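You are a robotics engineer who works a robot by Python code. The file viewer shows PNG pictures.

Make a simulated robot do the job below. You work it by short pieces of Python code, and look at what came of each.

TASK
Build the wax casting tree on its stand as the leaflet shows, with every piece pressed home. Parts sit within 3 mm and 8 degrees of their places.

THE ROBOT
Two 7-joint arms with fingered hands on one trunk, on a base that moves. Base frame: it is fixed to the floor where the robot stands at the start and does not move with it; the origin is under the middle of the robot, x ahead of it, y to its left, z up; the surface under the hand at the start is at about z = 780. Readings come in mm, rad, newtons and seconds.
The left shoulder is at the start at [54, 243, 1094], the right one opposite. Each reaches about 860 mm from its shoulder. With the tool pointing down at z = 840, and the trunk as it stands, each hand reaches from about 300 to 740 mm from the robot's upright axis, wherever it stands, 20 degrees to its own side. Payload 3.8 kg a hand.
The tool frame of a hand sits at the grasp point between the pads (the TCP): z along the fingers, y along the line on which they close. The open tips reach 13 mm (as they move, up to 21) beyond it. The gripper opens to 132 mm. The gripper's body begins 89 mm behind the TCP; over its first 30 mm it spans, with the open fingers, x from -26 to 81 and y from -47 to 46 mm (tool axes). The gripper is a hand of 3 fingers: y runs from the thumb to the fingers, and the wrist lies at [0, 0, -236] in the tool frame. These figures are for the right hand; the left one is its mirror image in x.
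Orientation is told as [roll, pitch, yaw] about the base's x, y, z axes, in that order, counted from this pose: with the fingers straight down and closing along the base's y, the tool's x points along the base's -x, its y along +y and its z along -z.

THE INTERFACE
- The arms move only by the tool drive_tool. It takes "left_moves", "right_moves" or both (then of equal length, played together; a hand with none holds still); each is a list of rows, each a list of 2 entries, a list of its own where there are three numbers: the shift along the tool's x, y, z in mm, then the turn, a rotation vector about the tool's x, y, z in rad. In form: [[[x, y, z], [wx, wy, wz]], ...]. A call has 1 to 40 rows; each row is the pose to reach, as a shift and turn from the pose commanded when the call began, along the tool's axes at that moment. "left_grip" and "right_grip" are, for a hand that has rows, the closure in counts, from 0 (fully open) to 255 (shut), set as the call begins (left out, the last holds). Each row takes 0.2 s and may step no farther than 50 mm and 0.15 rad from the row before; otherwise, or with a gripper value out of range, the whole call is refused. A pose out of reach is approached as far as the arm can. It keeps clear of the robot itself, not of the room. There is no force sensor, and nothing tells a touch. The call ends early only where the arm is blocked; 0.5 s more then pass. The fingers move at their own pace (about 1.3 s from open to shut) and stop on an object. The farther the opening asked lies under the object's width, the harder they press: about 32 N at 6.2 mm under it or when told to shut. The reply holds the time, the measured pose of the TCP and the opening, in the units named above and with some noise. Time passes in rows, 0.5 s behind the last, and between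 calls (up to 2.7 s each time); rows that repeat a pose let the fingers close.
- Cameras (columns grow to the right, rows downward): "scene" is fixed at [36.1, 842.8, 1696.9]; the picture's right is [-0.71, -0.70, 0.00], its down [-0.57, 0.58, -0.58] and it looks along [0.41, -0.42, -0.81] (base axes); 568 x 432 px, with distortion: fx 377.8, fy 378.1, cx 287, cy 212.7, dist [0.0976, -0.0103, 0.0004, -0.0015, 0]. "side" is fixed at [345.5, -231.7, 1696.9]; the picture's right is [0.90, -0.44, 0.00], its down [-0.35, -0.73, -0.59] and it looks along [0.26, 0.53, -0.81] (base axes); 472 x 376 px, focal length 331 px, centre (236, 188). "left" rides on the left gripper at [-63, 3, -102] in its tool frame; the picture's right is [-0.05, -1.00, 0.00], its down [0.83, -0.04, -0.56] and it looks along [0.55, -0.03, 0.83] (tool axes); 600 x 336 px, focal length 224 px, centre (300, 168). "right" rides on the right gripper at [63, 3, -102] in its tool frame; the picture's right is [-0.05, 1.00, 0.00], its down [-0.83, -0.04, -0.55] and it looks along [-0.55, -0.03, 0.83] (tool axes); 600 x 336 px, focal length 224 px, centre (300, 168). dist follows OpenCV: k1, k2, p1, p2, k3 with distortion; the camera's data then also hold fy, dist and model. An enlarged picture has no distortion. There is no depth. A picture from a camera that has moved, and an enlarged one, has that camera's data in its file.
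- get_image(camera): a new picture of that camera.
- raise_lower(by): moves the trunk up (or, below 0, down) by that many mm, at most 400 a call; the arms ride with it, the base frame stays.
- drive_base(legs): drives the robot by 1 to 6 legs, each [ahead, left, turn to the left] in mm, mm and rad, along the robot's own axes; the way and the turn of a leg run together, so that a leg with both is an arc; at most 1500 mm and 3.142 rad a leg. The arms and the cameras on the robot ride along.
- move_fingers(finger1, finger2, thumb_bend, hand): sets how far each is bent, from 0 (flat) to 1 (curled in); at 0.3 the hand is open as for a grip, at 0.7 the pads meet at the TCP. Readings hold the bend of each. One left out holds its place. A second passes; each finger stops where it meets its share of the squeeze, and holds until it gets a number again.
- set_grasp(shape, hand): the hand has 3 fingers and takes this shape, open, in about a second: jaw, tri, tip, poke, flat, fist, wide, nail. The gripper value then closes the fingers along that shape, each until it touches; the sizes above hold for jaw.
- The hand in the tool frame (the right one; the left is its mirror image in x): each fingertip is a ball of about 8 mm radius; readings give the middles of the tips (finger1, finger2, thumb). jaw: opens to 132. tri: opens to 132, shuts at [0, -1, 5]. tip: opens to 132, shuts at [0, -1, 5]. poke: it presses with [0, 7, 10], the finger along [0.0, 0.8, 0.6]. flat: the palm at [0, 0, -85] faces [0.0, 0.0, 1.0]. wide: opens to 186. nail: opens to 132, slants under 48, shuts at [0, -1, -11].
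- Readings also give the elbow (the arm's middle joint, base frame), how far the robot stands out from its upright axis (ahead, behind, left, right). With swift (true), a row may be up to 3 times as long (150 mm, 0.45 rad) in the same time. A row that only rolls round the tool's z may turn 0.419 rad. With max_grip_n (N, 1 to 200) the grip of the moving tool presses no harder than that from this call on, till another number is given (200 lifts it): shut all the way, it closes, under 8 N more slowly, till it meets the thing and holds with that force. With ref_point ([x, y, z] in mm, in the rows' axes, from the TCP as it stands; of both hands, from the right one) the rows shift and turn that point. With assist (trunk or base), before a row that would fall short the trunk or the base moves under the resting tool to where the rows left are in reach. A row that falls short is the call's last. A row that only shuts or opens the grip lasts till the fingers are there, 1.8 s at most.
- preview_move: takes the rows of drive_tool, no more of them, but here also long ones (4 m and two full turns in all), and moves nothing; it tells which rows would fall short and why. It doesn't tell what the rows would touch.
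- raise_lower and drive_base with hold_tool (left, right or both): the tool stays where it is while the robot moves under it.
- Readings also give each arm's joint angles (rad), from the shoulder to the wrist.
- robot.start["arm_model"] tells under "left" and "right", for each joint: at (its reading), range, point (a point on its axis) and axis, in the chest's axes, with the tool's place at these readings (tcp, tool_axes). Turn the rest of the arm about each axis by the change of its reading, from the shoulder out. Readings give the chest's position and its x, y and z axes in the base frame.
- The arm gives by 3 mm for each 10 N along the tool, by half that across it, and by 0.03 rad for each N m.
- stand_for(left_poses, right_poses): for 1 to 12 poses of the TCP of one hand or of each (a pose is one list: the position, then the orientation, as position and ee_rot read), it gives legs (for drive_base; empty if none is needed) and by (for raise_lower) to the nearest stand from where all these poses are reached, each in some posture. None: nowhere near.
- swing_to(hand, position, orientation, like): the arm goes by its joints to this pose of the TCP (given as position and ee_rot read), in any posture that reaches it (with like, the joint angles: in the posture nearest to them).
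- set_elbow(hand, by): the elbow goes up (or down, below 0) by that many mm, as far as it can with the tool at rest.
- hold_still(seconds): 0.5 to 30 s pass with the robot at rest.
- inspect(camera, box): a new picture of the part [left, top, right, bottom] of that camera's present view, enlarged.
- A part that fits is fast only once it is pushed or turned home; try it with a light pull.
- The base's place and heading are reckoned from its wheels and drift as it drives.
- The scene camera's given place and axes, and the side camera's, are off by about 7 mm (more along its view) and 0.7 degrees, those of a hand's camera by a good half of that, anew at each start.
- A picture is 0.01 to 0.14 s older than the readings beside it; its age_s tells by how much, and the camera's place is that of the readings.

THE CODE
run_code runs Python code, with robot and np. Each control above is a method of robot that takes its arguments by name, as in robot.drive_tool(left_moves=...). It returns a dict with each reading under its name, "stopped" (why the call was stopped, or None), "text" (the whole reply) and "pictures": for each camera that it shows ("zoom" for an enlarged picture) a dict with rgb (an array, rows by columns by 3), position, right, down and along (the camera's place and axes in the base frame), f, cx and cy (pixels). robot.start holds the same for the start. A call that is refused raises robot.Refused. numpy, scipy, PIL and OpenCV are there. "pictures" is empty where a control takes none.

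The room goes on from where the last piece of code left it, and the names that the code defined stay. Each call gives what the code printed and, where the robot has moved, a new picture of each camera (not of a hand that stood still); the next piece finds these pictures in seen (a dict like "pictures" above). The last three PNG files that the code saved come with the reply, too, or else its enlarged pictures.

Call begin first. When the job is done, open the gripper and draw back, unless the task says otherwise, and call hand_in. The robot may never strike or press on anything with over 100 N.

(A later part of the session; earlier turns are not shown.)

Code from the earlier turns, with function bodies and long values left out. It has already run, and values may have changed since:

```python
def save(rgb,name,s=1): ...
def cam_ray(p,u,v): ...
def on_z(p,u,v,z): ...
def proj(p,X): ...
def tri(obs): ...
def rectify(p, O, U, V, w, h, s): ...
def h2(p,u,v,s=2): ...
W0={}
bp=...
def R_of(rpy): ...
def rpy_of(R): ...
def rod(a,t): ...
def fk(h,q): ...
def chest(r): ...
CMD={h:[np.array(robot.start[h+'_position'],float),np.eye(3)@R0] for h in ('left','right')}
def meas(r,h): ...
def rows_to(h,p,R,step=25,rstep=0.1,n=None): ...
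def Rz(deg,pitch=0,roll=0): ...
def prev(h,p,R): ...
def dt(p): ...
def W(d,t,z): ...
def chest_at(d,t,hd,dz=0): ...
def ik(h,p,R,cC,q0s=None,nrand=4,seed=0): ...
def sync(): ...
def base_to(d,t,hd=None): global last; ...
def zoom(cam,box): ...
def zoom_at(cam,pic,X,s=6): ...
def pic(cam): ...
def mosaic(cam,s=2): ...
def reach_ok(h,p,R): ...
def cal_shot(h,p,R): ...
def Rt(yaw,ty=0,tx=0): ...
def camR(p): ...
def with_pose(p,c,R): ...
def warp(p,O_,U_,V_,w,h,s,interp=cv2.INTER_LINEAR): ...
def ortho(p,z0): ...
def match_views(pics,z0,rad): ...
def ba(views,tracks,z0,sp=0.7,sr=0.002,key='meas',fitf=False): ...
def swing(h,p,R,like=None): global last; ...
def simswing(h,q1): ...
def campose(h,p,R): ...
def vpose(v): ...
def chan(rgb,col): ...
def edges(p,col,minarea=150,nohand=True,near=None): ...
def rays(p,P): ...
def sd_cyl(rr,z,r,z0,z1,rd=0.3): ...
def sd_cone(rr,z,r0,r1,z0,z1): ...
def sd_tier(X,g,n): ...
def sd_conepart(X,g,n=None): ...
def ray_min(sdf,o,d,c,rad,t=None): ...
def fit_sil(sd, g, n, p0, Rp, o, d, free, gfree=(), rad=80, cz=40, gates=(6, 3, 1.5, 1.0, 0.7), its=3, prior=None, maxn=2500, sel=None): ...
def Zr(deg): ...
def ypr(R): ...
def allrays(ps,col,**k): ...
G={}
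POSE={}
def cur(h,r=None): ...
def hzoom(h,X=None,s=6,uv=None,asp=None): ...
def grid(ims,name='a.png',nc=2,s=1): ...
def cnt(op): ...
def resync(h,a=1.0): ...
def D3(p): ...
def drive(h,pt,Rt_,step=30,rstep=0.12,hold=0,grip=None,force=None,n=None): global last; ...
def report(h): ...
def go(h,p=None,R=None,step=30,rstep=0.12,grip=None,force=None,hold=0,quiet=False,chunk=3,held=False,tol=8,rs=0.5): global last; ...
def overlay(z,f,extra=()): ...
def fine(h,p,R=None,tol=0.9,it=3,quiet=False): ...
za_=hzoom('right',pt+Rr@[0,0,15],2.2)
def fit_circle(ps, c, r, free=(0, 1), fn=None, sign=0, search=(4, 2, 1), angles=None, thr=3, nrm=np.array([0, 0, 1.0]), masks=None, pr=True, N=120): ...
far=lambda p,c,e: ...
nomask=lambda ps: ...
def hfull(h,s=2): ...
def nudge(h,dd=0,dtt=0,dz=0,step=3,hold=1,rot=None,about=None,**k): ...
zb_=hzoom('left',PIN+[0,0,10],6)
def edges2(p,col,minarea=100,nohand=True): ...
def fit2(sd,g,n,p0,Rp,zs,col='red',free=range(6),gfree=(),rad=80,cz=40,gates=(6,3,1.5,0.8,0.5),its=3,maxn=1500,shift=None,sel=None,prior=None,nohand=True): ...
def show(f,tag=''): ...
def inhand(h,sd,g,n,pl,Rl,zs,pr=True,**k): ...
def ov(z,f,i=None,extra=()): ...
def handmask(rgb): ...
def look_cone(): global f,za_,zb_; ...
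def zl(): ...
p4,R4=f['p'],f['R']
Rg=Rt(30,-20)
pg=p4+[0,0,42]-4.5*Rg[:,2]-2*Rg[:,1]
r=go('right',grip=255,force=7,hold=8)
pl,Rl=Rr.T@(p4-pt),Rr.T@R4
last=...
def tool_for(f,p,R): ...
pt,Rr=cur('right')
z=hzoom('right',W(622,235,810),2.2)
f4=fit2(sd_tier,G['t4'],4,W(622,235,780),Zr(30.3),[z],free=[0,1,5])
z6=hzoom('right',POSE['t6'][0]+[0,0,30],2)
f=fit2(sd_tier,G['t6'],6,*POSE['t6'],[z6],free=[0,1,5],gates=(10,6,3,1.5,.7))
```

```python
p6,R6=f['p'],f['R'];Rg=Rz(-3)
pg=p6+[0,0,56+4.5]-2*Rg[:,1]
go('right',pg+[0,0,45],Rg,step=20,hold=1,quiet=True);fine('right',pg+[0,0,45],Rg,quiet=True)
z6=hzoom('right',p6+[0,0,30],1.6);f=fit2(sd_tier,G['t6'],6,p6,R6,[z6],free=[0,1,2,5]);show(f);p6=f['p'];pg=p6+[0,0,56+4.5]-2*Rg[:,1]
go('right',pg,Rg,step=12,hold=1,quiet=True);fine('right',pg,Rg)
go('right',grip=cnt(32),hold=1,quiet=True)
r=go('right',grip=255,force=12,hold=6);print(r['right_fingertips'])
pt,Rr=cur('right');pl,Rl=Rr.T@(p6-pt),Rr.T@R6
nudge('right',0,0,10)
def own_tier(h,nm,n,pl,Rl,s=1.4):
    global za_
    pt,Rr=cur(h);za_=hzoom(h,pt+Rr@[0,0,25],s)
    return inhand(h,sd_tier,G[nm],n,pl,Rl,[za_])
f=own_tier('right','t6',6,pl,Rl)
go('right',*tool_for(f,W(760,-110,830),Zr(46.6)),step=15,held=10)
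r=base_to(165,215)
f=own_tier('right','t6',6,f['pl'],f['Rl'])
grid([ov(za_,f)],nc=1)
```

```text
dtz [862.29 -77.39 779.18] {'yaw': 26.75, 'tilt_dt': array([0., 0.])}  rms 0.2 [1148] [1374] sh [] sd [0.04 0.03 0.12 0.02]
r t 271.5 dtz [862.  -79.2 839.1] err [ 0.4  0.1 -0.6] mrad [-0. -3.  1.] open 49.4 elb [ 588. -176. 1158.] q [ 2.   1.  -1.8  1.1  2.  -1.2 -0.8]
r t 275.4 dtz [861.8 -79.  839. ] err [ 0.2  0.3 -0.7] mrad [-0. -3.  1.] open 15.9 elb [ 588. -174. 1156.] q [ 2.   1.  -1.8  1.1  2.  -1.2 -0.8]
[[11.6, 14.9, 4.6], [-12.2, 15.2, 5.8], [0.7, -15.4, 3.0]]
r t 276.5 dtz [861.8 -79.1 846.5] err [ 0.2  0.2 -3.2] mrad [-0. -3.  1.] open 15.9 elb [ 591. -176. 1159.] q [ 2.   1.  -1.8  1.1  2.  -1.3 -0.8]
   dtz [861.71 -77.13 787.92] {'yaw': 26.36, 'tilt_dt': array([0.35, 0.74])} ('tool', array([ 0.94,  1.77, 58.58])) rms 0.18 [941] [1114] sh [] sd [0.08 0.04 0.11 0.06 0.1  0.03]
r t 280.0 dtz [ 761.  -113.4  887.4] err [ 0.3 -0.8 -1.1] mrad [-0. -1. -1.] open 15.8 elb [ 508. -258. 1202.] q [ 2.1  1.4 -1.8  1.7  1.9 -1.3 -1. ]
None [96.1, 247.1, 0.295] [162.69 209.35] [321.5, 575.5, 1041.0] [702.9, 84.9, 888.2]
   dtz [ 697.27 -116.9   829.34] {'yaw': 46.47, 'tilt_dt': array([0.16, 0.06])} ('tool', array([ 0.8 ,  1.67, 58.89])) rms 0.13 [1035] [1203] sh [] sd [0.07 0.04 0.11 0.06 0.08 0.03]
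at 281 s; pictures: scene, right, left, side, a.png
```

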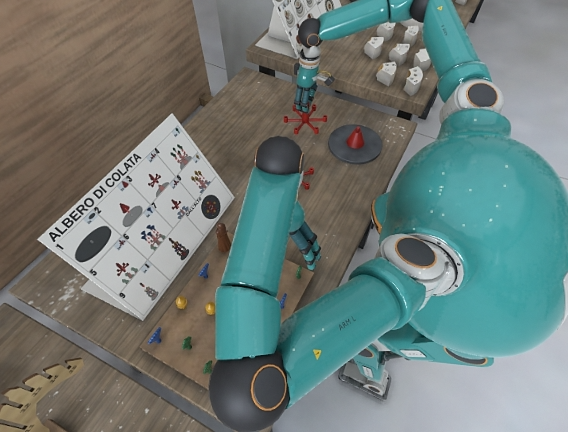

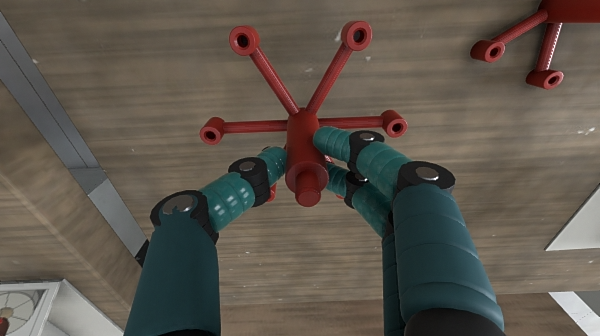

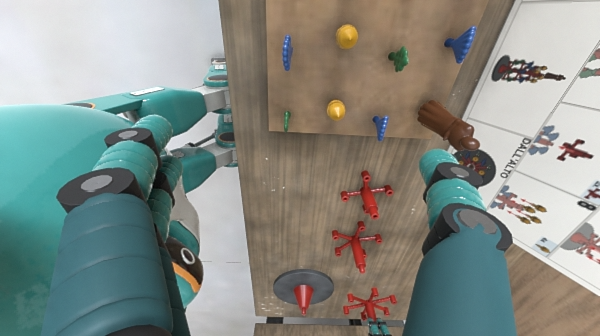

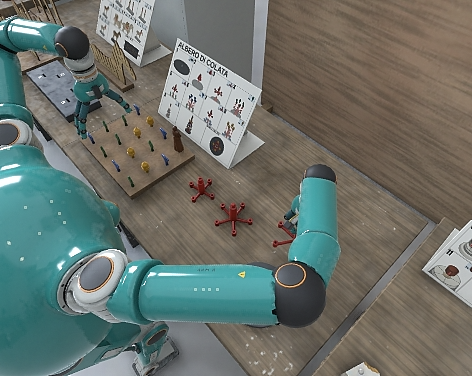

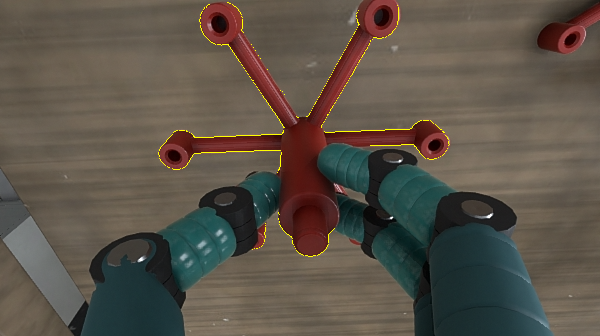

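```python
def drop_edges(zs,others,col='red',mg=1.2):
    out=[]
    for z in zs:
        key='E'+col+'True'
        if key not in z: z[key]=edges2(z,col)
        q=dict(z);E=z[key]
        for sd,g,n,p,R in others:
            if not len(E): break
            o,d=rays(z,E);v,_=ray_min(lambda X:sd(X,g,n),(o-p)@R,d@R,np.array([0,0,35.]),85);E=E[v>mg]
        q[key]=E;out.append(q)
    return out
CONE=[W(519.5,-142.4,792.5),np.eye(3)]
go('right',*tool_for(f,W(640,-130,872),Zr(46.6)),step=15,held=10,quiet=True)
go('right',*tool_for(f,W(519.5,-142.4,868),Zr(46.6)),step=15,held=10,hold=1)
go('left',W(530,220,990),Rt(107,15),quiet=True)
go('left',W(520,110,925),Rt(107,38),hold=2,chunk=2)
def look_pair(h,nm,n,base,s_own=1.4,s_ob=3.2,pr=True):
    # base=(sd,g,n,p,R) of the part below
    global f,fb,za_,zb_
    ho='left' if h=='right' else 'right'
    pt,Rr=cur(h);pp=pt+Rr@f['pl'];za_=hzoom(h,pt+Rr@[0,0,30],s_own);zb_=hzoom(ho,pp+[0,0,-5],s_ob)
    f=inhand(h,sd_tier,G[nm],n,f['pl'],f['Rl'],drop_edges([za_,zb_],[base]),gates=(3,1.5,.8,.5),pr=pr)
    zb2=with_pose(zb_,zb_['position']+f['sh'][1],camR(zb_))
    fb=fit2(*base,drop_edges([za_,zb2],[(sd_tier,G[nm],n,f['p'],f['R'])]),free=[0,1,2],gates=(4,2,1,.6),cz=30)
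    if pr: show(fb,'below')
    return f,fb
f,fb=look_pair('right','t6',6,(sd_conepart,G['cone'],0,*CONE))
print('offset',D3(f['p']-fb['p']))
grid([overlay(dict(za_,rgb=ov(za_,f,0)),dict(X=fb['X'][fb['vi']==0]))[::-1,::-1],overlay(dict(zb_,rgb=ov(zb_,f,1)),dict(X=fb['X'][fb['vi']==1]-f['sh'][1]))[::-1,::-1]])
```

```text
r t 287.0 dtz [ 518.4 -145.4  926.8] err [-1.6 -0.4 -0.1] mrad [-2.  2. -2.] open 15.8 elb [ 283. -332. 1197.] q [ 2.2  2.  -1.7  2.3  1.8 -1.4 -0.8]
l t 292.6 dtz [518.4 111.3 925.4] err [-1.6  1.3  0.4] mrad [ 4.  1. -3.] open 131.8 elb [ 547.  555. 1088.] q [ 1.8  0.8 -1.2  2.2 -1.7  1.   1.8]
   dtz [ 518.44 -142.61  867.67] {'yaw': 46.77, 'tilt_dt': array([-0.19, -0.05])} ('tool', array([ 0.71,  1.64, 58.86])) rms 0.18 [865 660] [1287  939] sh [[-0.2, 0.5, 0.3]] sd [0.05 0.04 0.1  0.05 0.04 0.03]
  below dtz [ 519.69 -142.31  791.83] {'yaw': 0.0, 'tilt_dt': array([0., 0.])}  rms 0.1 [ 97 255] [122 490] sh [] sd [0.04 0.07 0.07]
offset [-1.25 -0.3  75.84]
at 293 s; pictures: scene, right, left, side, a.png
```

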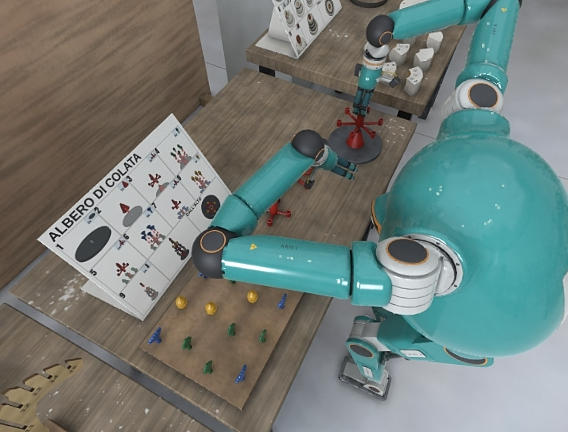

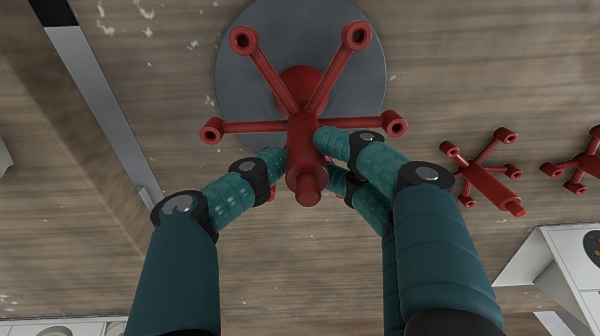

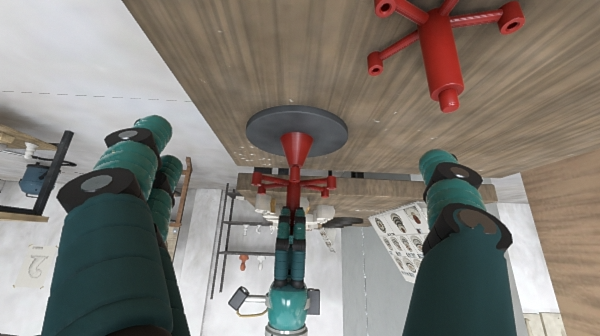

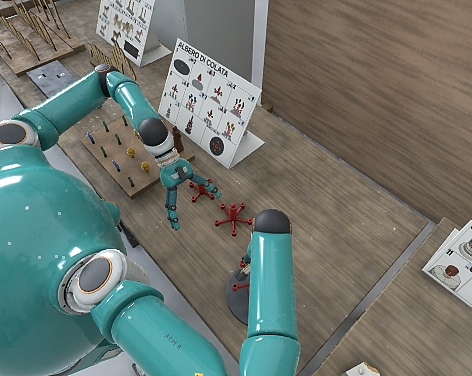

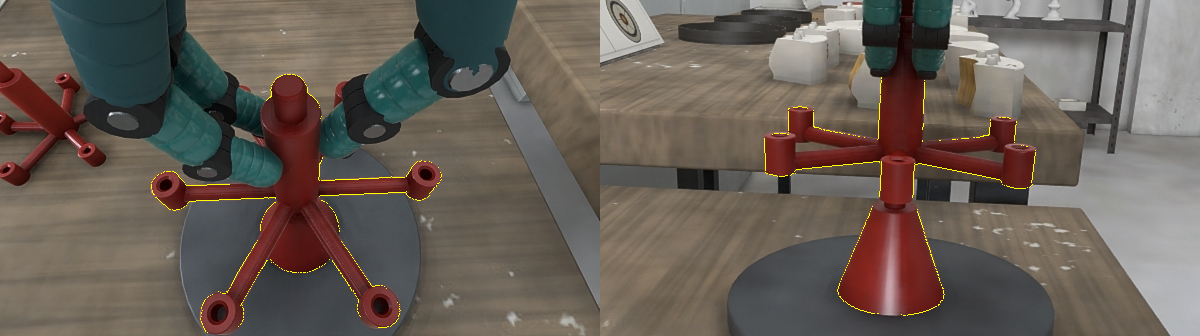

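```python
def base_now(sd,g,n): return (sd,g,n,fb['p'],fb['R'])
def step_pair(h,nm,n,bs,dd,dtt,dz,**k):
    nudge(h,dd,dtt,dz,**k);look_pair(h,nm,n,base_now(*bs),pr=False);off=D3(f['p']-fb['p'])
    print('    offset',off,ypr(f['R']),'in tool',f['pl'],'below',D3(fb['p']),fb['n'],f['n']);return off
bs=(sd_conepart,G['cone'],0)
off=D3(f['p']-fb['p'])
off=step_pair('right','t6',6,bs,-off[0],-off[1],66.5-off[2])
for i in range(3):
    if np.hypot(*off[:2])<0.5: break
    off=step_pair('right','t6',6,bs,-off[0]*.8,-off[1]*.8,0)
if np.hypot(*off[:2])<0.7:
    off=step_pair('right','t6',6,bs,0,0,-7,step=2)
    if off[2]<61.5:
        off=step_pair('right','t6',6,bs,0,0,-5,step=2)
        off=step_pair('right','t6',6,bs,0,0,-3,step=1.5)
grid([za_['rgb'][::-1,::-1],zb_['rgb'][::-1,::-1]])
```

```text
r t 293.7 dtz [ 519.9 -145.1  916.7] err [-1.3 -0.4 -0.8] mrad [ 1. -1.  1.] open 15.8 elb [ 287. -334. 1193.] q [ 2.2  2.  -1.7  2.3  1.8 -1.4 -0.8]
    offset [ 0.32  0.4  66.14] {'yaw': 46.68, 'tilt_dt': array([-0.2 , -0.19])} in tool [ 0.71  1.74 58.87] below [ 519.32 -142.75  791.73] [110 251] [869 683]
r t 294.2 dtz [ 519.9 -145.   916.7] err [-1.1  0.1 -0.8] mrad [-1. -0.  5.] open 15.8 elb [ 287. -334. 1193.] q [ 2.2  2.  -1.7  2.3  1.8 -1.4 -0.8]
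    offset [ 0.33  0.6  66.29] {'yaw': 46.86, 'tilt_dt': array([-0.23, -0.06])} in tool [ 0.72  1.71 58.79] below [ 519.18 -142.97  791.64] [ 99 252] [837 672]
r t 294.7 dtz [ 519.6 -144.5  918.8] err [-1.1  1.1  1.3] mrad [ 1. -2.  5.] open 15.8 elb [ 285. -337. 1194.] q [ 2.2  2.  -1.7  2.3  1.8 -1.4 -0.8]
    offset [-0.58 -0.09 67.08] {'yaw': 46.86, 'tilt_dt': array([-0.22, -0.12])} in tool [ 0.72  1.67 58.87] below [ 519.93 -141.7   792.89] [101 253] [872 667]
r t 295.4 dtz [ 519.7 -144.5  918.8] err [-1.4  1.   1.3] mrad [-1. -2.  5.] open 15.6 elb [ 285. -337. 1194.] q [ 2.2  2.  -1.7  2.3  1.8 -1.4 -0.8]
    offset [-0.45 -0.05 67.07] {'yaw': 46.95, 'tilt_dt': array([-0.33, -0.06])} in tool [ 0.56  1.56 59.02] below [ 520.06 -141.99  792.74] [100 248] [847 706]
r t 296.5 dtz [ 521.3 -144.9  910.2] err [ 0.2  0.6 -0.3] mrad [ 1. -0.  5.] open 15.2 elb [ 287. -335. 1196.] q [ 2.2  2.  -1.8  2.3  1.8 -1.4 -0.8]
    offset [ 0.08 -0.21 59.81] {'yaw': 47.11, 'tilt_dt': array([ 1.15, -0.48])} in tool [ 1.9   1.93 59.03] below [ 519.72 -141.77  791.39] [109 252] [874 622]
r t 297.5 dtz [ 521.  -145.3  905.6] err [-0.1  0.1  0.1] mrad [2. 1. 3.] open 15.2 elb [ 287. -335. 1196.] q [ 2.1  2.  -1.8  2.3  1.8 -1.4 -0.8]
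    offset [ 0.08 -0.25 54.49] {'yaw': 46.99, 'tilt_dt': array([ 0.37, -0.68])} in tool [ 1.14  2.11 58.94] below [ 520.1  -141.89  792.21] [107 254] [882 857]
r t 298.2 dtz [ 520.9 -144.5  902.8] err [-0.2  0.9  0.3] mrad [2. 1. 3.] open 15.2 elb [ 288. -333. 1197.] q [ 2.1  2.  -1.8  2.3  1.7 -1.4 -0.8]
    offset [ 0.17 -0.18 51.64] {'yaw': 46.98, 'tilt_dt': array([ 0.03, -0.19])} in tool [ 0.81  1.6  58.99] below [ 520.26 -141.71  792.21] [ 94 250] [863 747]
at 298 s; pictures: scene, right, side, a.png
```

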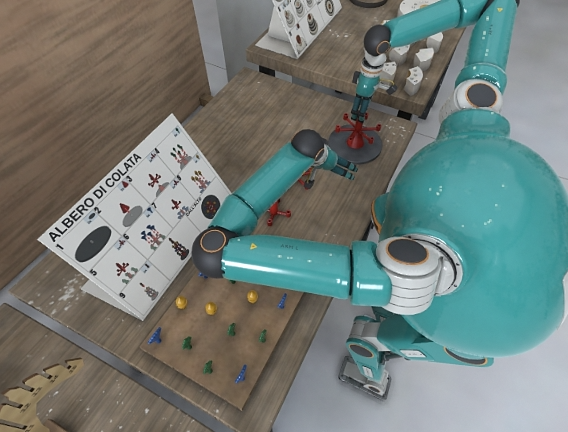

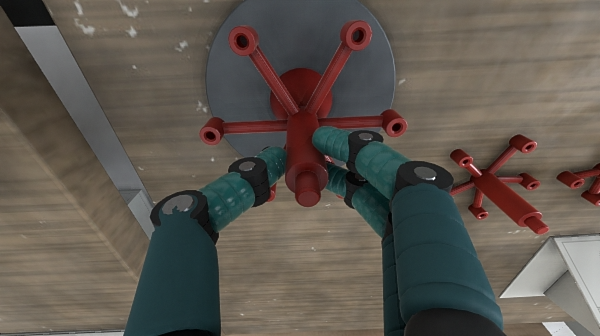

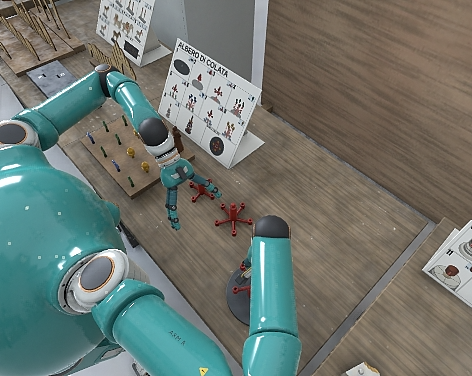

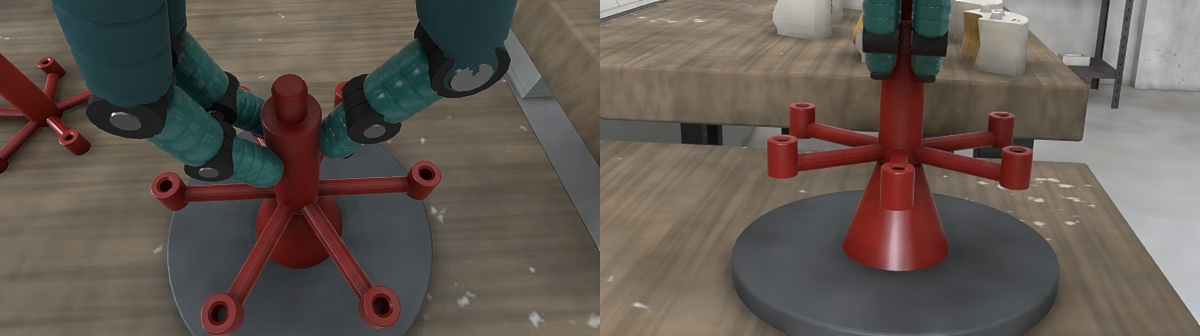

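```python
off=step_pair('right','t6',6,bs,0,0,0,grip=255,force=25,hold=2)
for i in range(5):
    off=step_pair('right','t6',6,bs,0,0,-1.5,step=1)
grid([za_['rgb'][::-1,::-1],zb_['rgb'][::-1,::-1]])
```

```text
r t 299.0 dtz [ 521.  -144.6  902.8] err [-0.1  0.9  0.3] mrad [-1. -1.  4.] open 15.1 elb [ 288. -333. 1197.] q [ 2.1  2.  -1.8  2.3  1.7 -1.4 -0.8]
    offset [ 0.17 -0.02 52.12] {'yaw': 46.96, 'tilt_dt': array([0.04, 0.01])} in tool [ 0.91  1.7  58.57] below [ 520.36 -141.97  792.14] [ 95 250] [868 852]
r t 299.7 dtz [ 521.2 -144.5  902.4] err [0.1 0.9 1.4] mrad [-0. -3.  2.] open 15.1 elb [ 291. -329. 1194.] q [ 2.1  2.  -1.8  2.3  1.7 -1.3 -0.8]
    offset [ 0.2   0.01 51.14] {'yaw': 46.87, 'tilt_dt': array([0.28, 0.05])} in tool [ 1.06  1.67 58.73] below [ 520.52 -141.94  792.55] [101 250] [844 868]
r t 300.4 dtz [ 520.9 -145.   901.2] err [-0.2  0.5  1.7] mrad [-0. -1.  4.] open 15.2 elb [ 289. -332. 1193.] q [ 2.1  2.  -1.8  2.3  1.7 -1.3 -0.8]
    offset [-0.13  0.2  50.13] {'yaw': 46.97, 'tilt_dt': array([0.05, 0.27])} in tool [ 0.92  1.45 58.47] below [ 520.54 -142.78  792.63] [109 244] [845 879]
r t 301.1 dtz [ 521.  -145.2  901. ] err [-0.1  0.2  3. ] mrad [-0. -3.  5.] open 15.3 elb [ 290. -330. 1194.] q [ 2.1  2.  -1.8  2.3  1.7 -1.3 -0.8]
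    offset [-0.01 -0.   50.18] {'yaw': 47.05, 'tilt_dt': array([ 0.01, -0.07])} in tool [ 1.03  1.57 58.07] below [ 520.55 -142.71  792.78] [113 248] [855 741]
r t 301.8 dtz [ 521.2 -145.3  900.8] err [0.1 0.2 4.3] mrad [-0. -3.  5.] open 15.3 elb [ 290. -330. 1194.] q [ 2.1  2.  -1.8  2.3  1.7 -1.3 -0.8]
    offset [-0.01 -0.   50.23] {'yaw': 47.02, 'tilt_dt': array([ 0.01, -0.02])} in tool [ 1.13  1.56 57.8 ] below [ 520.65 -142.78  792.79] [106 243] [868 849]
r t 302.5 dtz [ 521.9 -145.   900.9] err [0.8 0.4 5.9] mrad [-0. -5.  5.] open 15.4 elb [ 293. -331. 1196.] q [ 2.1  2.  -1.8  2.3  1.7 -1.3 -0.8]
    offset [ 0.03  0.01 50.23] {'yaw': 46.99, 'tilt_dt': array([ 0.05, -0.02])} in tool [ 1.19  1.61 57.67] below [ 521.34 -142.53  793.03] [106 246] [873 849]
at 303 s; pictures: scene, side, a.png
```

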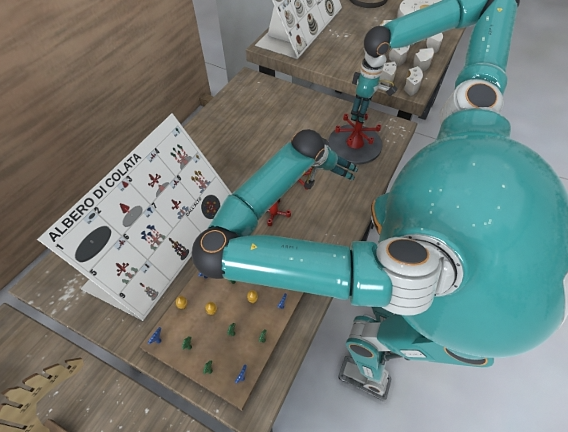

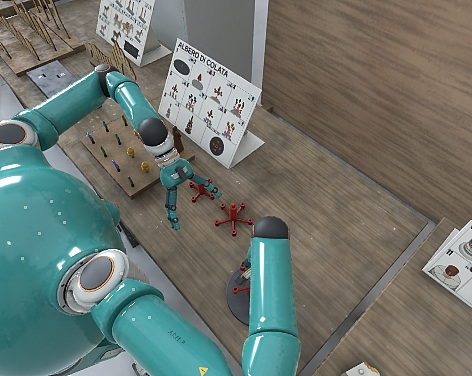

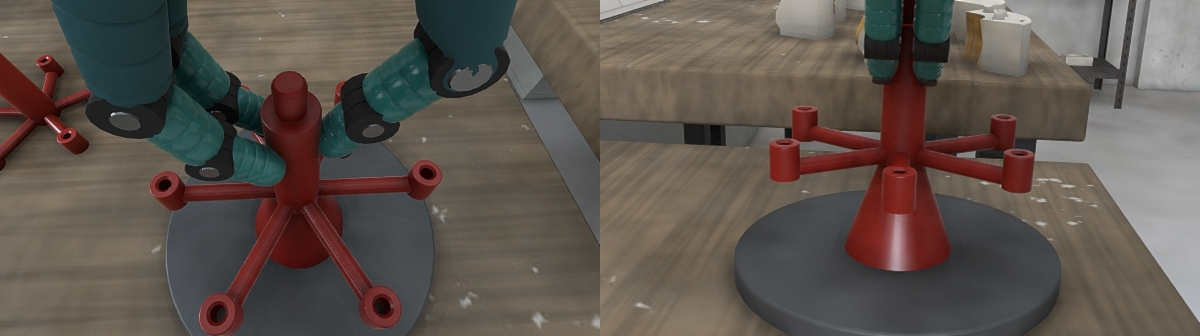

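```python
off=step_pair('right','t6',6,bs,0,0,5,step=2)
off=step_pair('right','t6',6,bs,0,0,0,grip=255,force=4,hold=2)
off=step_pair('right','t6',6,bs,0,0,3.5,step=1)
go('right',grip=cnt(50),hold=2,quiet=True)
go('right',CMD['right'][0]+[0,0,70],step=15,quiet=True)
za_=hzoom('right',f['p']+[0,0,20],2);zb_=hzoom('left',f['p'],3.2)
f=fit2(sd_tier,G['t6'],6,f['p'],f['R'],drop_edges([za_,zb_],[base_now(*bs)]),shift=[0,1]);show(f)
POSE['t6']=(f['p'],f['R']);POSE['cone']=(fb['p'],np.eye(3))
grid([za_['rgb'][::-1,::-1],zb_['rgb'][::-1,::-1]])
```

```text
r t 303.4 dtz [ 520.4 -144.   900.9] err [-0.8  1.5  0.9] mrad [ 2. -3.  5.] open 15.3 elb [ 293. -331. 1196.] q [ 2.1  2.  -1.8  2.3  1.7 -1.3 -0.8]
    offset [-0.03 -0.05 50.2 ] {'yaw': 47.01, 'tilt_dt': array([ 0.06, -0.18])} in tool [ 0.91  1.7  58.38] below [ 520.02 -141.17  792.36] [108 246] [848 746]
r t 304.5 dtz [ 520.5 -144.8  900.2] err [-0.6  0.6  0.2] mrad [-0. -3.  5.] open 14.9 elb [ 293. -331. 1196.] q [ 2.1  2.  -1.8  2.3  1.7 -1.3 -0.8]
    offset [-0.03  0.01 50.26] {'yaw': 47.03, 'tilt_dt': array([-0.01, -0.09])} in tool [ 0.95  1.59 58.8 ] below [ 520.14 -142.33  791.17] [104 246] [894 871]
r t 305.6 dtz [ 520.  -146.3  902.6] err [-1.1 -0.8 -0.9] mrad [-0. -1.  5.] open 14.0 elb [ 290. -334. 1195.] q [ 2.1  2.  -1.8  2.3  1.7 -1.4 -0.8]
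    offset [-0.03 -0.04 50.2 ] {'yaw': 47.03, 'tilt_dt': array([-0.01, -0.21])} in tool [ 0.76  2.17 60.3 ] below [ 519.69 -143.08  792.14] [105 244] [873 750]
   dtz [ 520.07 -141.77  840.73] {'yaw': 47.0, 'tilt_dt': array([ 0.03, -0.22])}  rms 0.17 [1178  904] [1382 1083] sh [[0.1, -0.2, -2.4]] sd [0.04 0.04 0.12 0.05 0.03 0.02]
at 309 s; pictures: scene, right, side, a.png
```

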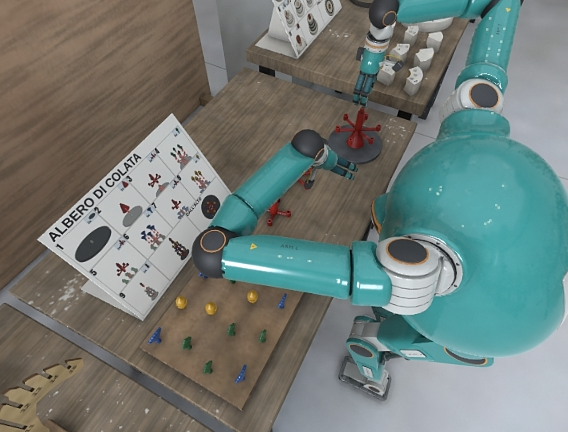

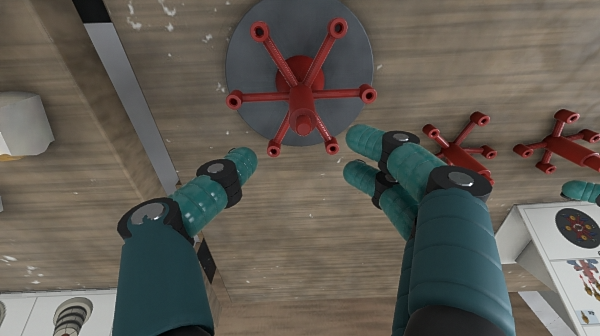

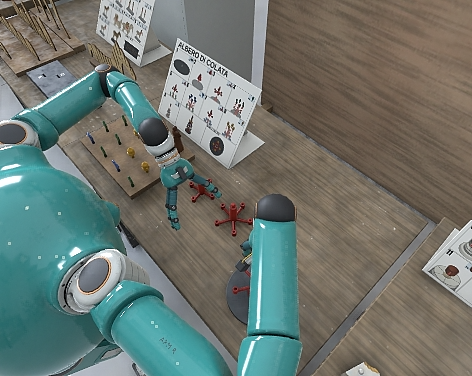

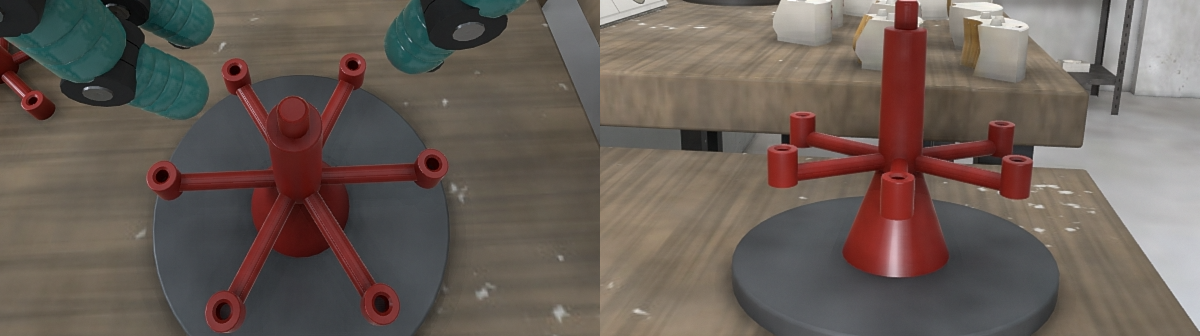

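```python
BP={k:np.array([*(dt(v)+[4,0])]) for k,v in W0.items() if k in bp}
BP['b5']=BP['g4']+(BP['g5']-BP['y4']);BP['g6']=BP['g3']+(BP['g5']-BP['y4'])
print({k:v.round().tolist() for k,v in BP.items()})
seedL=[np.array([2.0,1.0,-1.3,1.8,-1.2,1.4,1.2]),np.array([1.3,1.9,-1.2,1.8,-1.1,1.2,0.3])]
seedR=[np.array([2.3,2.2,-2.1,2.2,1.9,-1.2,-2.5]),np.array([1.0,1.8,-1.0,2.2,1.5,-1.2,-2.0])]
for (d_,t_) in [(140,40),(150,10),(130,10)]:
    cC=chest_at(d_,t_,16.6);print('base',d_,t_)
    for nm,p,R in [('b4',W(*BP['b4'],840),Rz(110)),('b4up',W(*BP['b4'],900),Rz(110)),('g1',W(*BP['g1'],840),Rz(110)),('b5',W(*BP['b5'],840),Rz(110)),('leaf',W(520,-208,900),Rz(107)),('leaf2',W(577,-175,960),Rz(107)),('acorn',W(520,-186,1080),Rz(107))]:
        q,e,m_=ik('left',p,R,cC,q0s=seedL,nrand=0);c,C=cC;el=c+C@fk('left',q)[2][3];print('  ',nm,q,round(e,1),round(m_,2),D3(el).round())
    for nm,p,R in [('obs',W(450,-300,950),Rt(82,-35)),('obs',W(450,-300,1060),Rt(82,-50))]:
        q,e,m_=ik('right',p,R,cC,q0s=seedR,nrand=0);c,C=cC;el=c+C@fk('right',q)[2][3];print('  ',nm,q,round(e,1),round(m_,2),D3(el).round())
a=zoom('scene',[240,0,480,130]);b=hzoom('left',W(560,-520,880),2.2)
grid([a,b['rgb'][::-1,::-1]],nc=1,s=1.5)
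```

```text
{'fig': [664.0, 414.0], 'b1': [598.0, 397.0], 'g1': [457.0, 397.0], 'y1': [528.0, 415.0], 'b2': [668.0, 508.0], 'g2': [597.0, 487.0], 'y2': [527.0, 503.0], 'b3': [456.0, 487.0], 'y3': [667.0, 593.0], 'y4': [597.0, 573.0], 'g3': [527.0, 597.0], 'g4': [456.0, 577.0], 'b4': [669.0, 691.0], 'g5': [598.0, 669.0], 'b5': [458.0, 674.0], 'g6': [529.0, 694.0]}
base 140 40
   b4 [ 1.61  1.39 -1.54  0.59 -1.17  1.4  -0.41] 0.0 0.55 [ 417.  534. 1116.]
   b4up [ 1.78  1.43 -1.64  0.59 -1.17  1.49 -0.41] 0.0 0.51 [ 416.  532. 1147.]
   g1 [-0.46  1.87  0.65  2.35 -1.54  1.21  0.92] 0.0 0.16 [ 253.  589. 1181.]
   b5 [ 1.11  2.13 -1.37  1.66 -1.05  0.98 -0.23] 0.0 0.43 [ 221.  575. 1230.]
   leaf [ 2.33 -0.03 -1.53  1.05 -1.22  1.4   1.53] 0.0 0.37 [ 479.   85. 1177.]
   leaf2 [ 2.4   0.08 -1.54  0.96 -1.12  1.48  1.36] 0.0 0.48 [ 486.  109. 1210.]
   acorn [ 2.61  0.09 -1.41  0.93 -1.    1.66  1.42] 0.0 0.34 [ 450.  102. 1273.]
   obs [-0.35  1.27  1.01  2.31  2.01 -1.4  -2.25] 0.0 0.2 [ 124. -517. 1054.]
   obs [-0.18  1.23  1.2   2.18  2.29 -1.52 -2.19] 0.0 0.33 [ 142. -516. 1032.]
base 150 10
   b4 [ 1.6   1.24 -1.59  0.2  -1.08  1.47 -0.64] 1.0 0.17 [ 457.  478. 1091.]
   b4up [ 1.73  1.29 -1.59  0.2  -1.17  1.57 -0.64] 1.0 0.17 [ 457.  478. 1123.]
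   g1 [-0.26  1.64  0.53  2.35 -1.6   1.41  0.81] 0.0 0.17 [ 221.  575. 1123.]
   b5 [ 1.04  2.13 -1.37  1.55 -0.96  0.98 -0.37] 0.0 0.44 [ 235.  545. 1229.]
   leaf [ 2.31  0.08 -1.51  1.26 -1.26  1.38  1.63] 0.0 0.48 [ 507.   87. 1185.]
   leaf2 [ 2.38  0.2  -1.52  1.18 -1.15  1.45  1.45] 0.0 0.55 [ 512.  116. 1219.]
   acorn [ 2.58  0.22 -1.38  1.15 -1.02  1.63  1.52] 0.0 0.37 [ 477.  108. 1282.]
   obs [-0.35  1.28  1.01  2.42  1.99 -1.35 -2.15] 0.0 0.1 [ 136. -547. 1055.]
   obs [-0.17  1.23  1.22  2.29  2.29 -1.47 -2.1 ] 0.0 0.23 [ 152. -546. 1030.]
base 130 10
   b4 [ 1.61  1.22 -1.59  0.19 -1.1   1.44 -0.62] 10.2 0.16 [ 443.  472. 1091.]
   b4up [ 1.74  1.26 -1.6   0.19 -1.17  1.54 -0.62] 10.1 0.16 [ 443.  472. 1123.]
   g1 [-0.13  1.7   0.4   2.29 -1.57  1.38  0.8 ] 0.0 0.22 [ 221.  572. 1133.]
   b5 [ 1.01  2.08 -1.29  1.5  -0.99  1.02 -0.34] 0.0 0.49 [ 227.  549. 1219.]
   leaf [ 2.31  0.08 -1.53  1.19 -1.24  1.38  1.56] 0.0 0.48 [ 487.   86. 1182.]
   leaf2 [ 2.38  0.18 -1.55  1.09 -1.14  1.46  1.37] 0.0 0.54 [ 490.  111. 1216.]
   acorn [ 2.58  0.2  -1.42  1.07 -1.01  1.64  1.45] 0.0 0.37 [ 456.  104. 1280.]
   obs [-0.31  1.34  0.95  2.36  1.98 -1.31 -2.15] 0.0 0.15 [ 135. -552. 1065.]
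   obs [-0.1   1.27  1.13  2.25  2.25 -1.46 -2.09] 0.0 0.27 [ 151. -549. 1033.]
at 309 s; pictures: a.png
```

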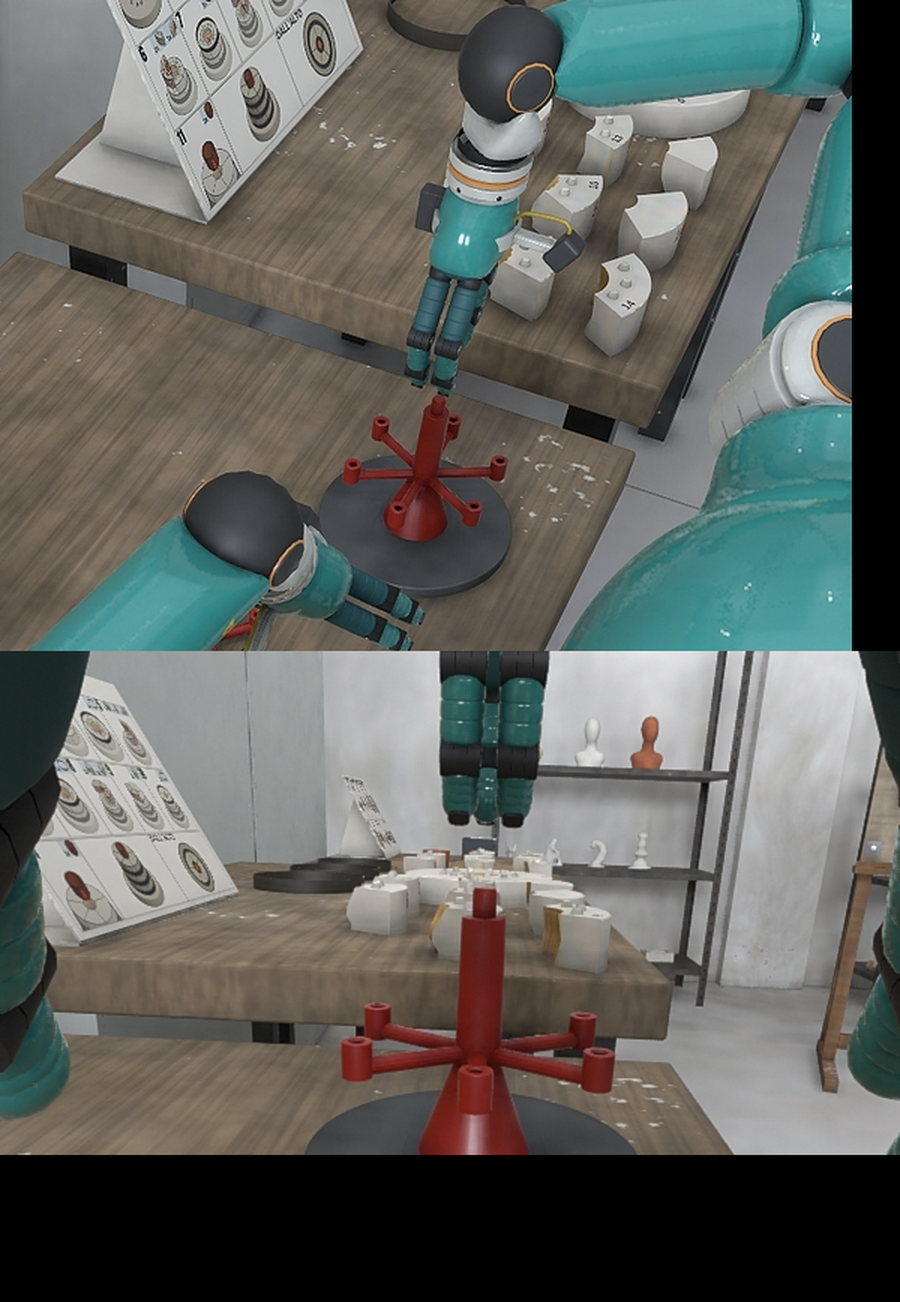

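```python
def flp(z,u,v): return (z,600-u,336-v)
for (u,v),(u2,v2) in [((657,400),(668,332)),((625,272),(590,259)),((207,222),(78,290))]:
    X,e=tri([(a,u/1.5,v/1.5),flp(b,u2/1.5,v2/1.5)]);print(D3(X),e)
go('left',W(520,330,1020),Rt(107,0),quiet=True)
go('right',W(500,-150,1040),Rz(50),quiet=True)
print(last['right_elbow'],D3(np.array(last['right_elbow'])))
r=base_to(140,48)
print(D3(cur('right')[0]),D3(cur('left')[0]),last['right_joint angles'])
```

```text
[ 363.8  -369.11  835.62] [8.9, 8.9]
[ 430.72 -464.92  886.3 ] [3.6, 3.6]
[ 869.11 -401.08  848.21] [5.6, 5.6]
[357.8, -237.8, 1203.9] [ 274.95 -330.11 1203.9 ]
None [120.7, 90.4, 0.294] [141.5   52.15] [428.0, 301.2, 1016.9] [548.3, -161.6, 1038.0]
[ 479.28 -311.51 1038.  ] [ 496.21  166.37 1016.9 ] [2.318, 1.99, -1.452, 2.222, 2.051, -1.775, -1.381]
at 316 s; pictures: scene, right, left, side
```

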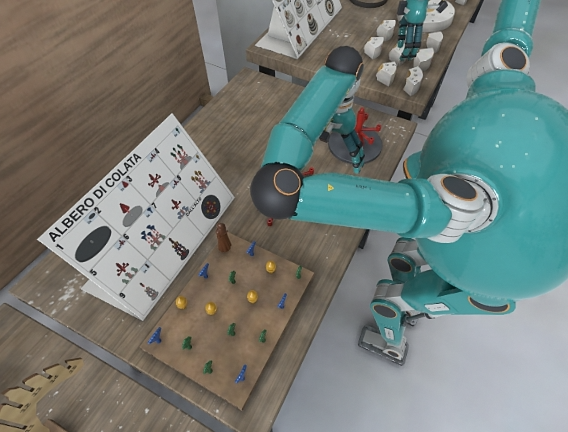

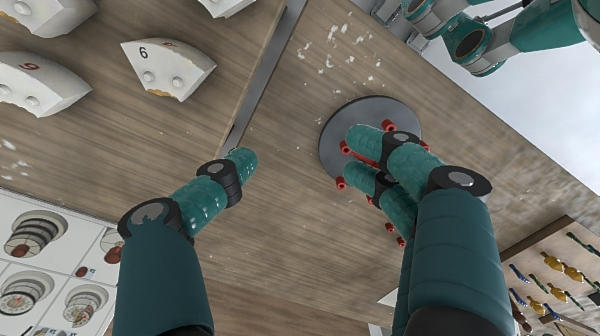

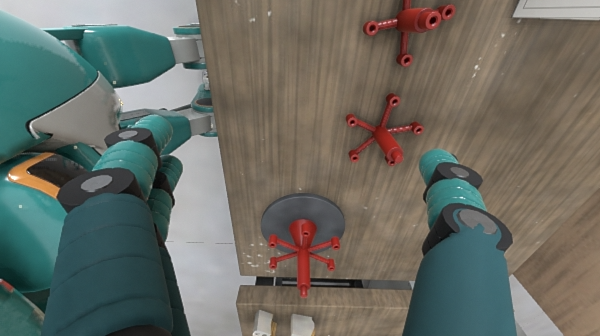

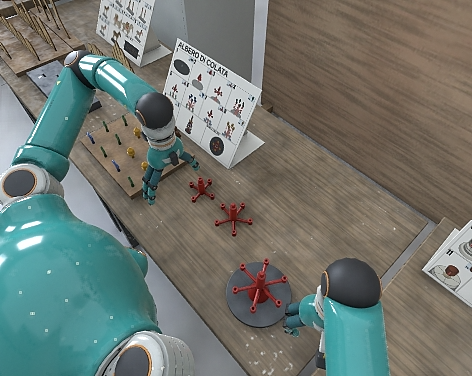

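```python
go('right',W(470,-315,1000),Rt(82,-20),grip=0,chunk=2,quiet=True)
go('right',W(455,-315,950),Rt(82,-42),chunk=2,hold=1)
zo=hzoom('right',W(520,-142,870),2.5)
f=fit2(sd_tier,G['t6'],6,*POSE['t6'],[zo],free=[0,1,2,5],gates=(8,4,2,1,.6));show(f)
SV=[]
def survey(p,R,targets,s=4):
    go('left',p,R,hold=2)
    for k in targets:
        z=hzoom('left',W(*BP[k],828),s);z['k']=k;SV.append(z)
survey(W(480,330,930),Rt(107,-10),['g1'],3)
survey(W(520,395,930),Rt(17,10),['g1','b3','y1'],4.5)
survey(W(650,500,960),Rt(17,5),['g2'],4.5)
grid([zo['rgb'][::-1,::-1]]+[z['rgb'][::-1,::-1] for z in SV])
```

```text
r t 320.6 dtz [ 454.6 -315.   950.2] err [-0.4  0.   0.2] mrad [-2. -2. -1.] open 131.7 elb [  89. -476. 1122.] q [ 2.3  2.6 -2.   2.2  2.2 -1.2 -2.7]
   dtz [ 520.84 -141.19  842.09] {'yaw': 47.01, 'tilt_dt': array([ 0.03, -0.22])}  rms 0.22 [749] [1500] sh [] sd [0.03 0.18 0.09 0.04]
l t 323.6 dtz [481.4 330.1 929.9] err [ 1.4  0.1 -0.1] mrad [-4.  4. -2.] open 131.8 elb [ 367.  563. 1177.] q [ 1.8  1.6 -1.1  2.4 -1.4  1.7  1.3]
l t 328.6 dtz [520.5 395.2 929.8] err [ 0.5  0.2 -0.2] mrad [-2. -2.  2.] open 131.8 elb [ 326.  584. 1176.] q [ 1.6  1.7 -1.1  2.1 -1.2  1.6 -0.8]
l t 330.8 dtz [650.3 500.1 961.4] err [0.3 0.1 1.4] mrad [ 0. -0.  1.] open 131.8 elb [ 382.  560. 1160.] q [ 1.7  1.5 -1.1  1.4 -1.4  1.8 -1.2]
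at 331 s; pictures: scene, right, left, side, a.png
```

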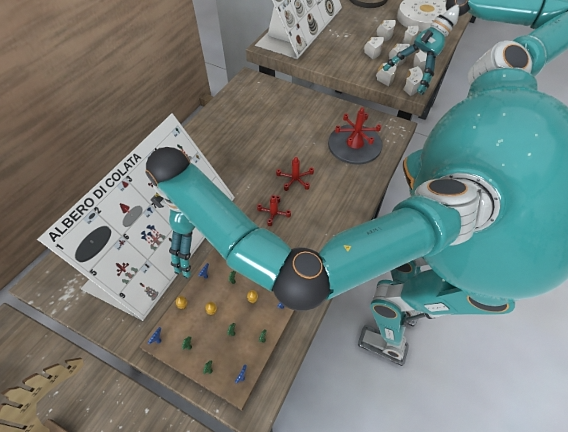

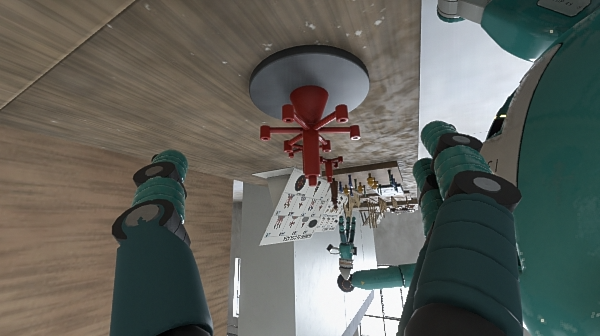

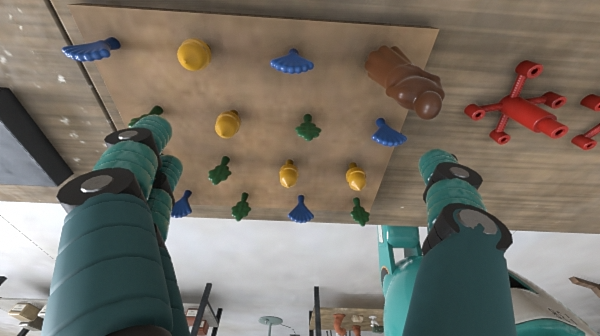

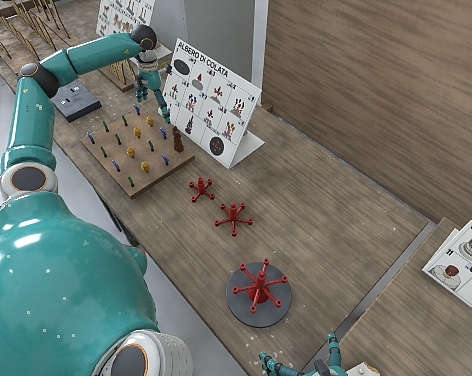

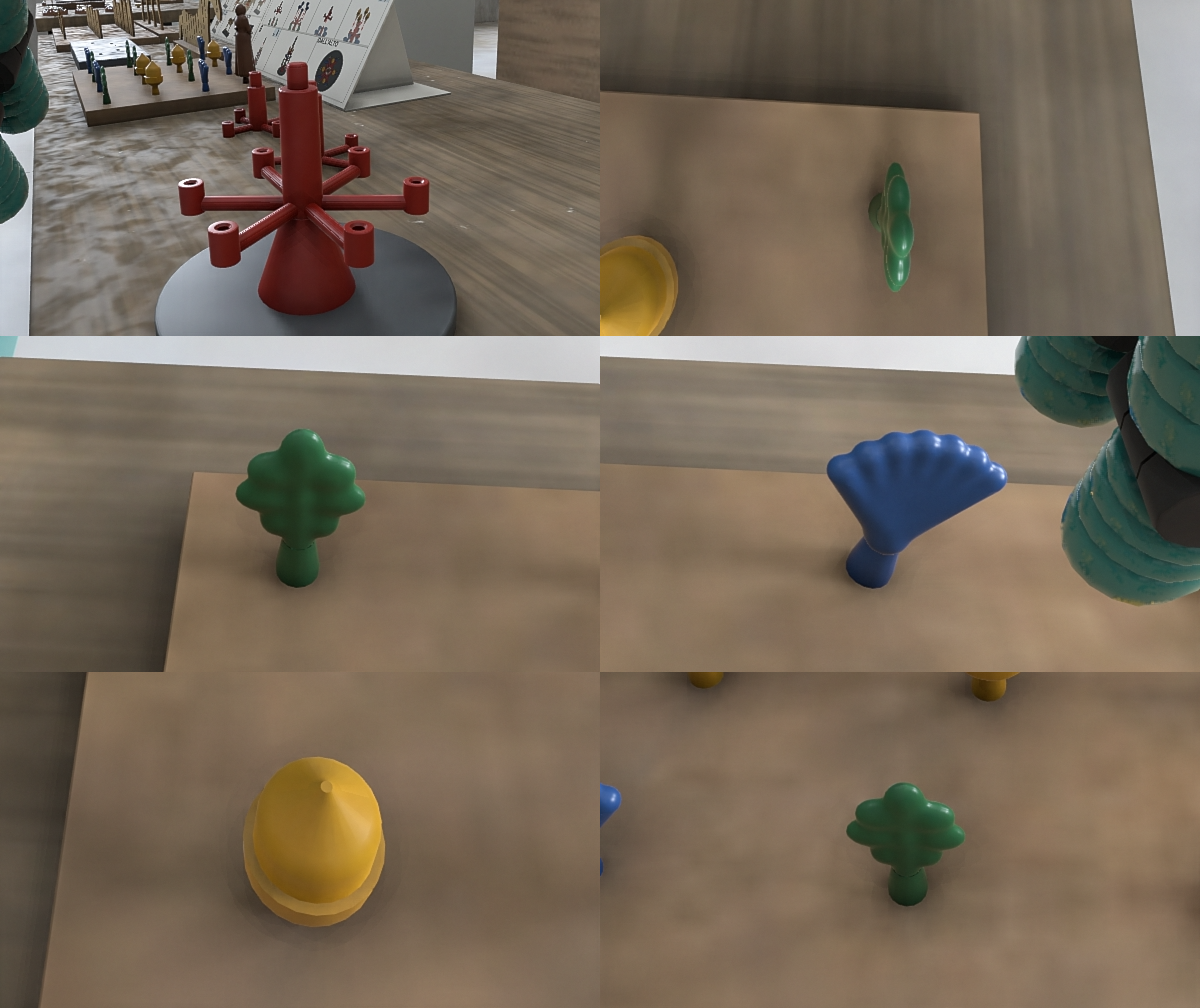

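```python
n0=len(SV)
survey(W(530,450,960),Rt(50,10),[])
survey(W(500,420,915),Rt(62,15),['g1','b3','y1'],4)
survey(W(460,470,900),Rt(107,20),['g1','b3'],4)
survey(W(460,560,900),Rt(107,25),['g1','b3'],4.5)
survey(W(480,500,915),Rt(150,-5),['g1','b3','y1','y2'],4)
survey(W(500,520,915),Rt(30,25),['g4','b3'],4)
grid([z['rgb'][::-1,::-1] for z in SV[n0:]],nc=3,s=.7)
```

```text
l t 332.8 dtz [528.4 450.2 959. ] err [-1.6  0.2 -1. ] mrad [5. 1. 6.] open 131.8 elb [ 290.  593. 1194.] q [ 1.6  1.9 -1.1  1.9 -1.1  1.6 -0.5]
l t 334.2 dtz [501.  421.4 915. ] err [1.  1.4 0. ] mrad [ 1. -1. -0.] open 131.8 elb [ 278.  593. 1194.] q [ 1.5  1.9 -1.1  2.1 -1.1  1.4 -0.3]
l t 337.0 dtz [460.4 468.9 899.1] err [ 0.4 -1.1 -0.9] mrad [ 6.  3. -7.] open 131.8 elb [ 188.  581. 1238.] q [ 1.4  2.2 -1.3  2.1 -0.9  1.1  0.1]
l t 338.2 dtz [459.2 559.4 902.7] err [-0.8 -0.6  2.7] mrad [-2.  2. -3.] open 131.8 elb [ 194.  583. 1231.] q [ 1.4  2.2 -1.5  1.7 -0.7  1.3 -0.3]
l t 341.7 dtz [479.9 498.9 912.9] err [-0.1 -1.1 -2.1] mrad [-0. -3. -3.] open 131.8 elb [ 223.  584. 1231.] q [ 1.2  2.1 -1.   2.2 -1.3  1.3  1.2]
l t 347.9 dtz [499.8 518.4 914.9] err [-0.2 -1.6 -0.1] mrad [ 4. -4.  2.] open 131.8 elb [ 303.  594. 1171.] q [ 1.3  1.8 -1.   1.7 -1.2  1.8 -1.1]
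at 348 s; pictures: scene, left, side, a.png
```

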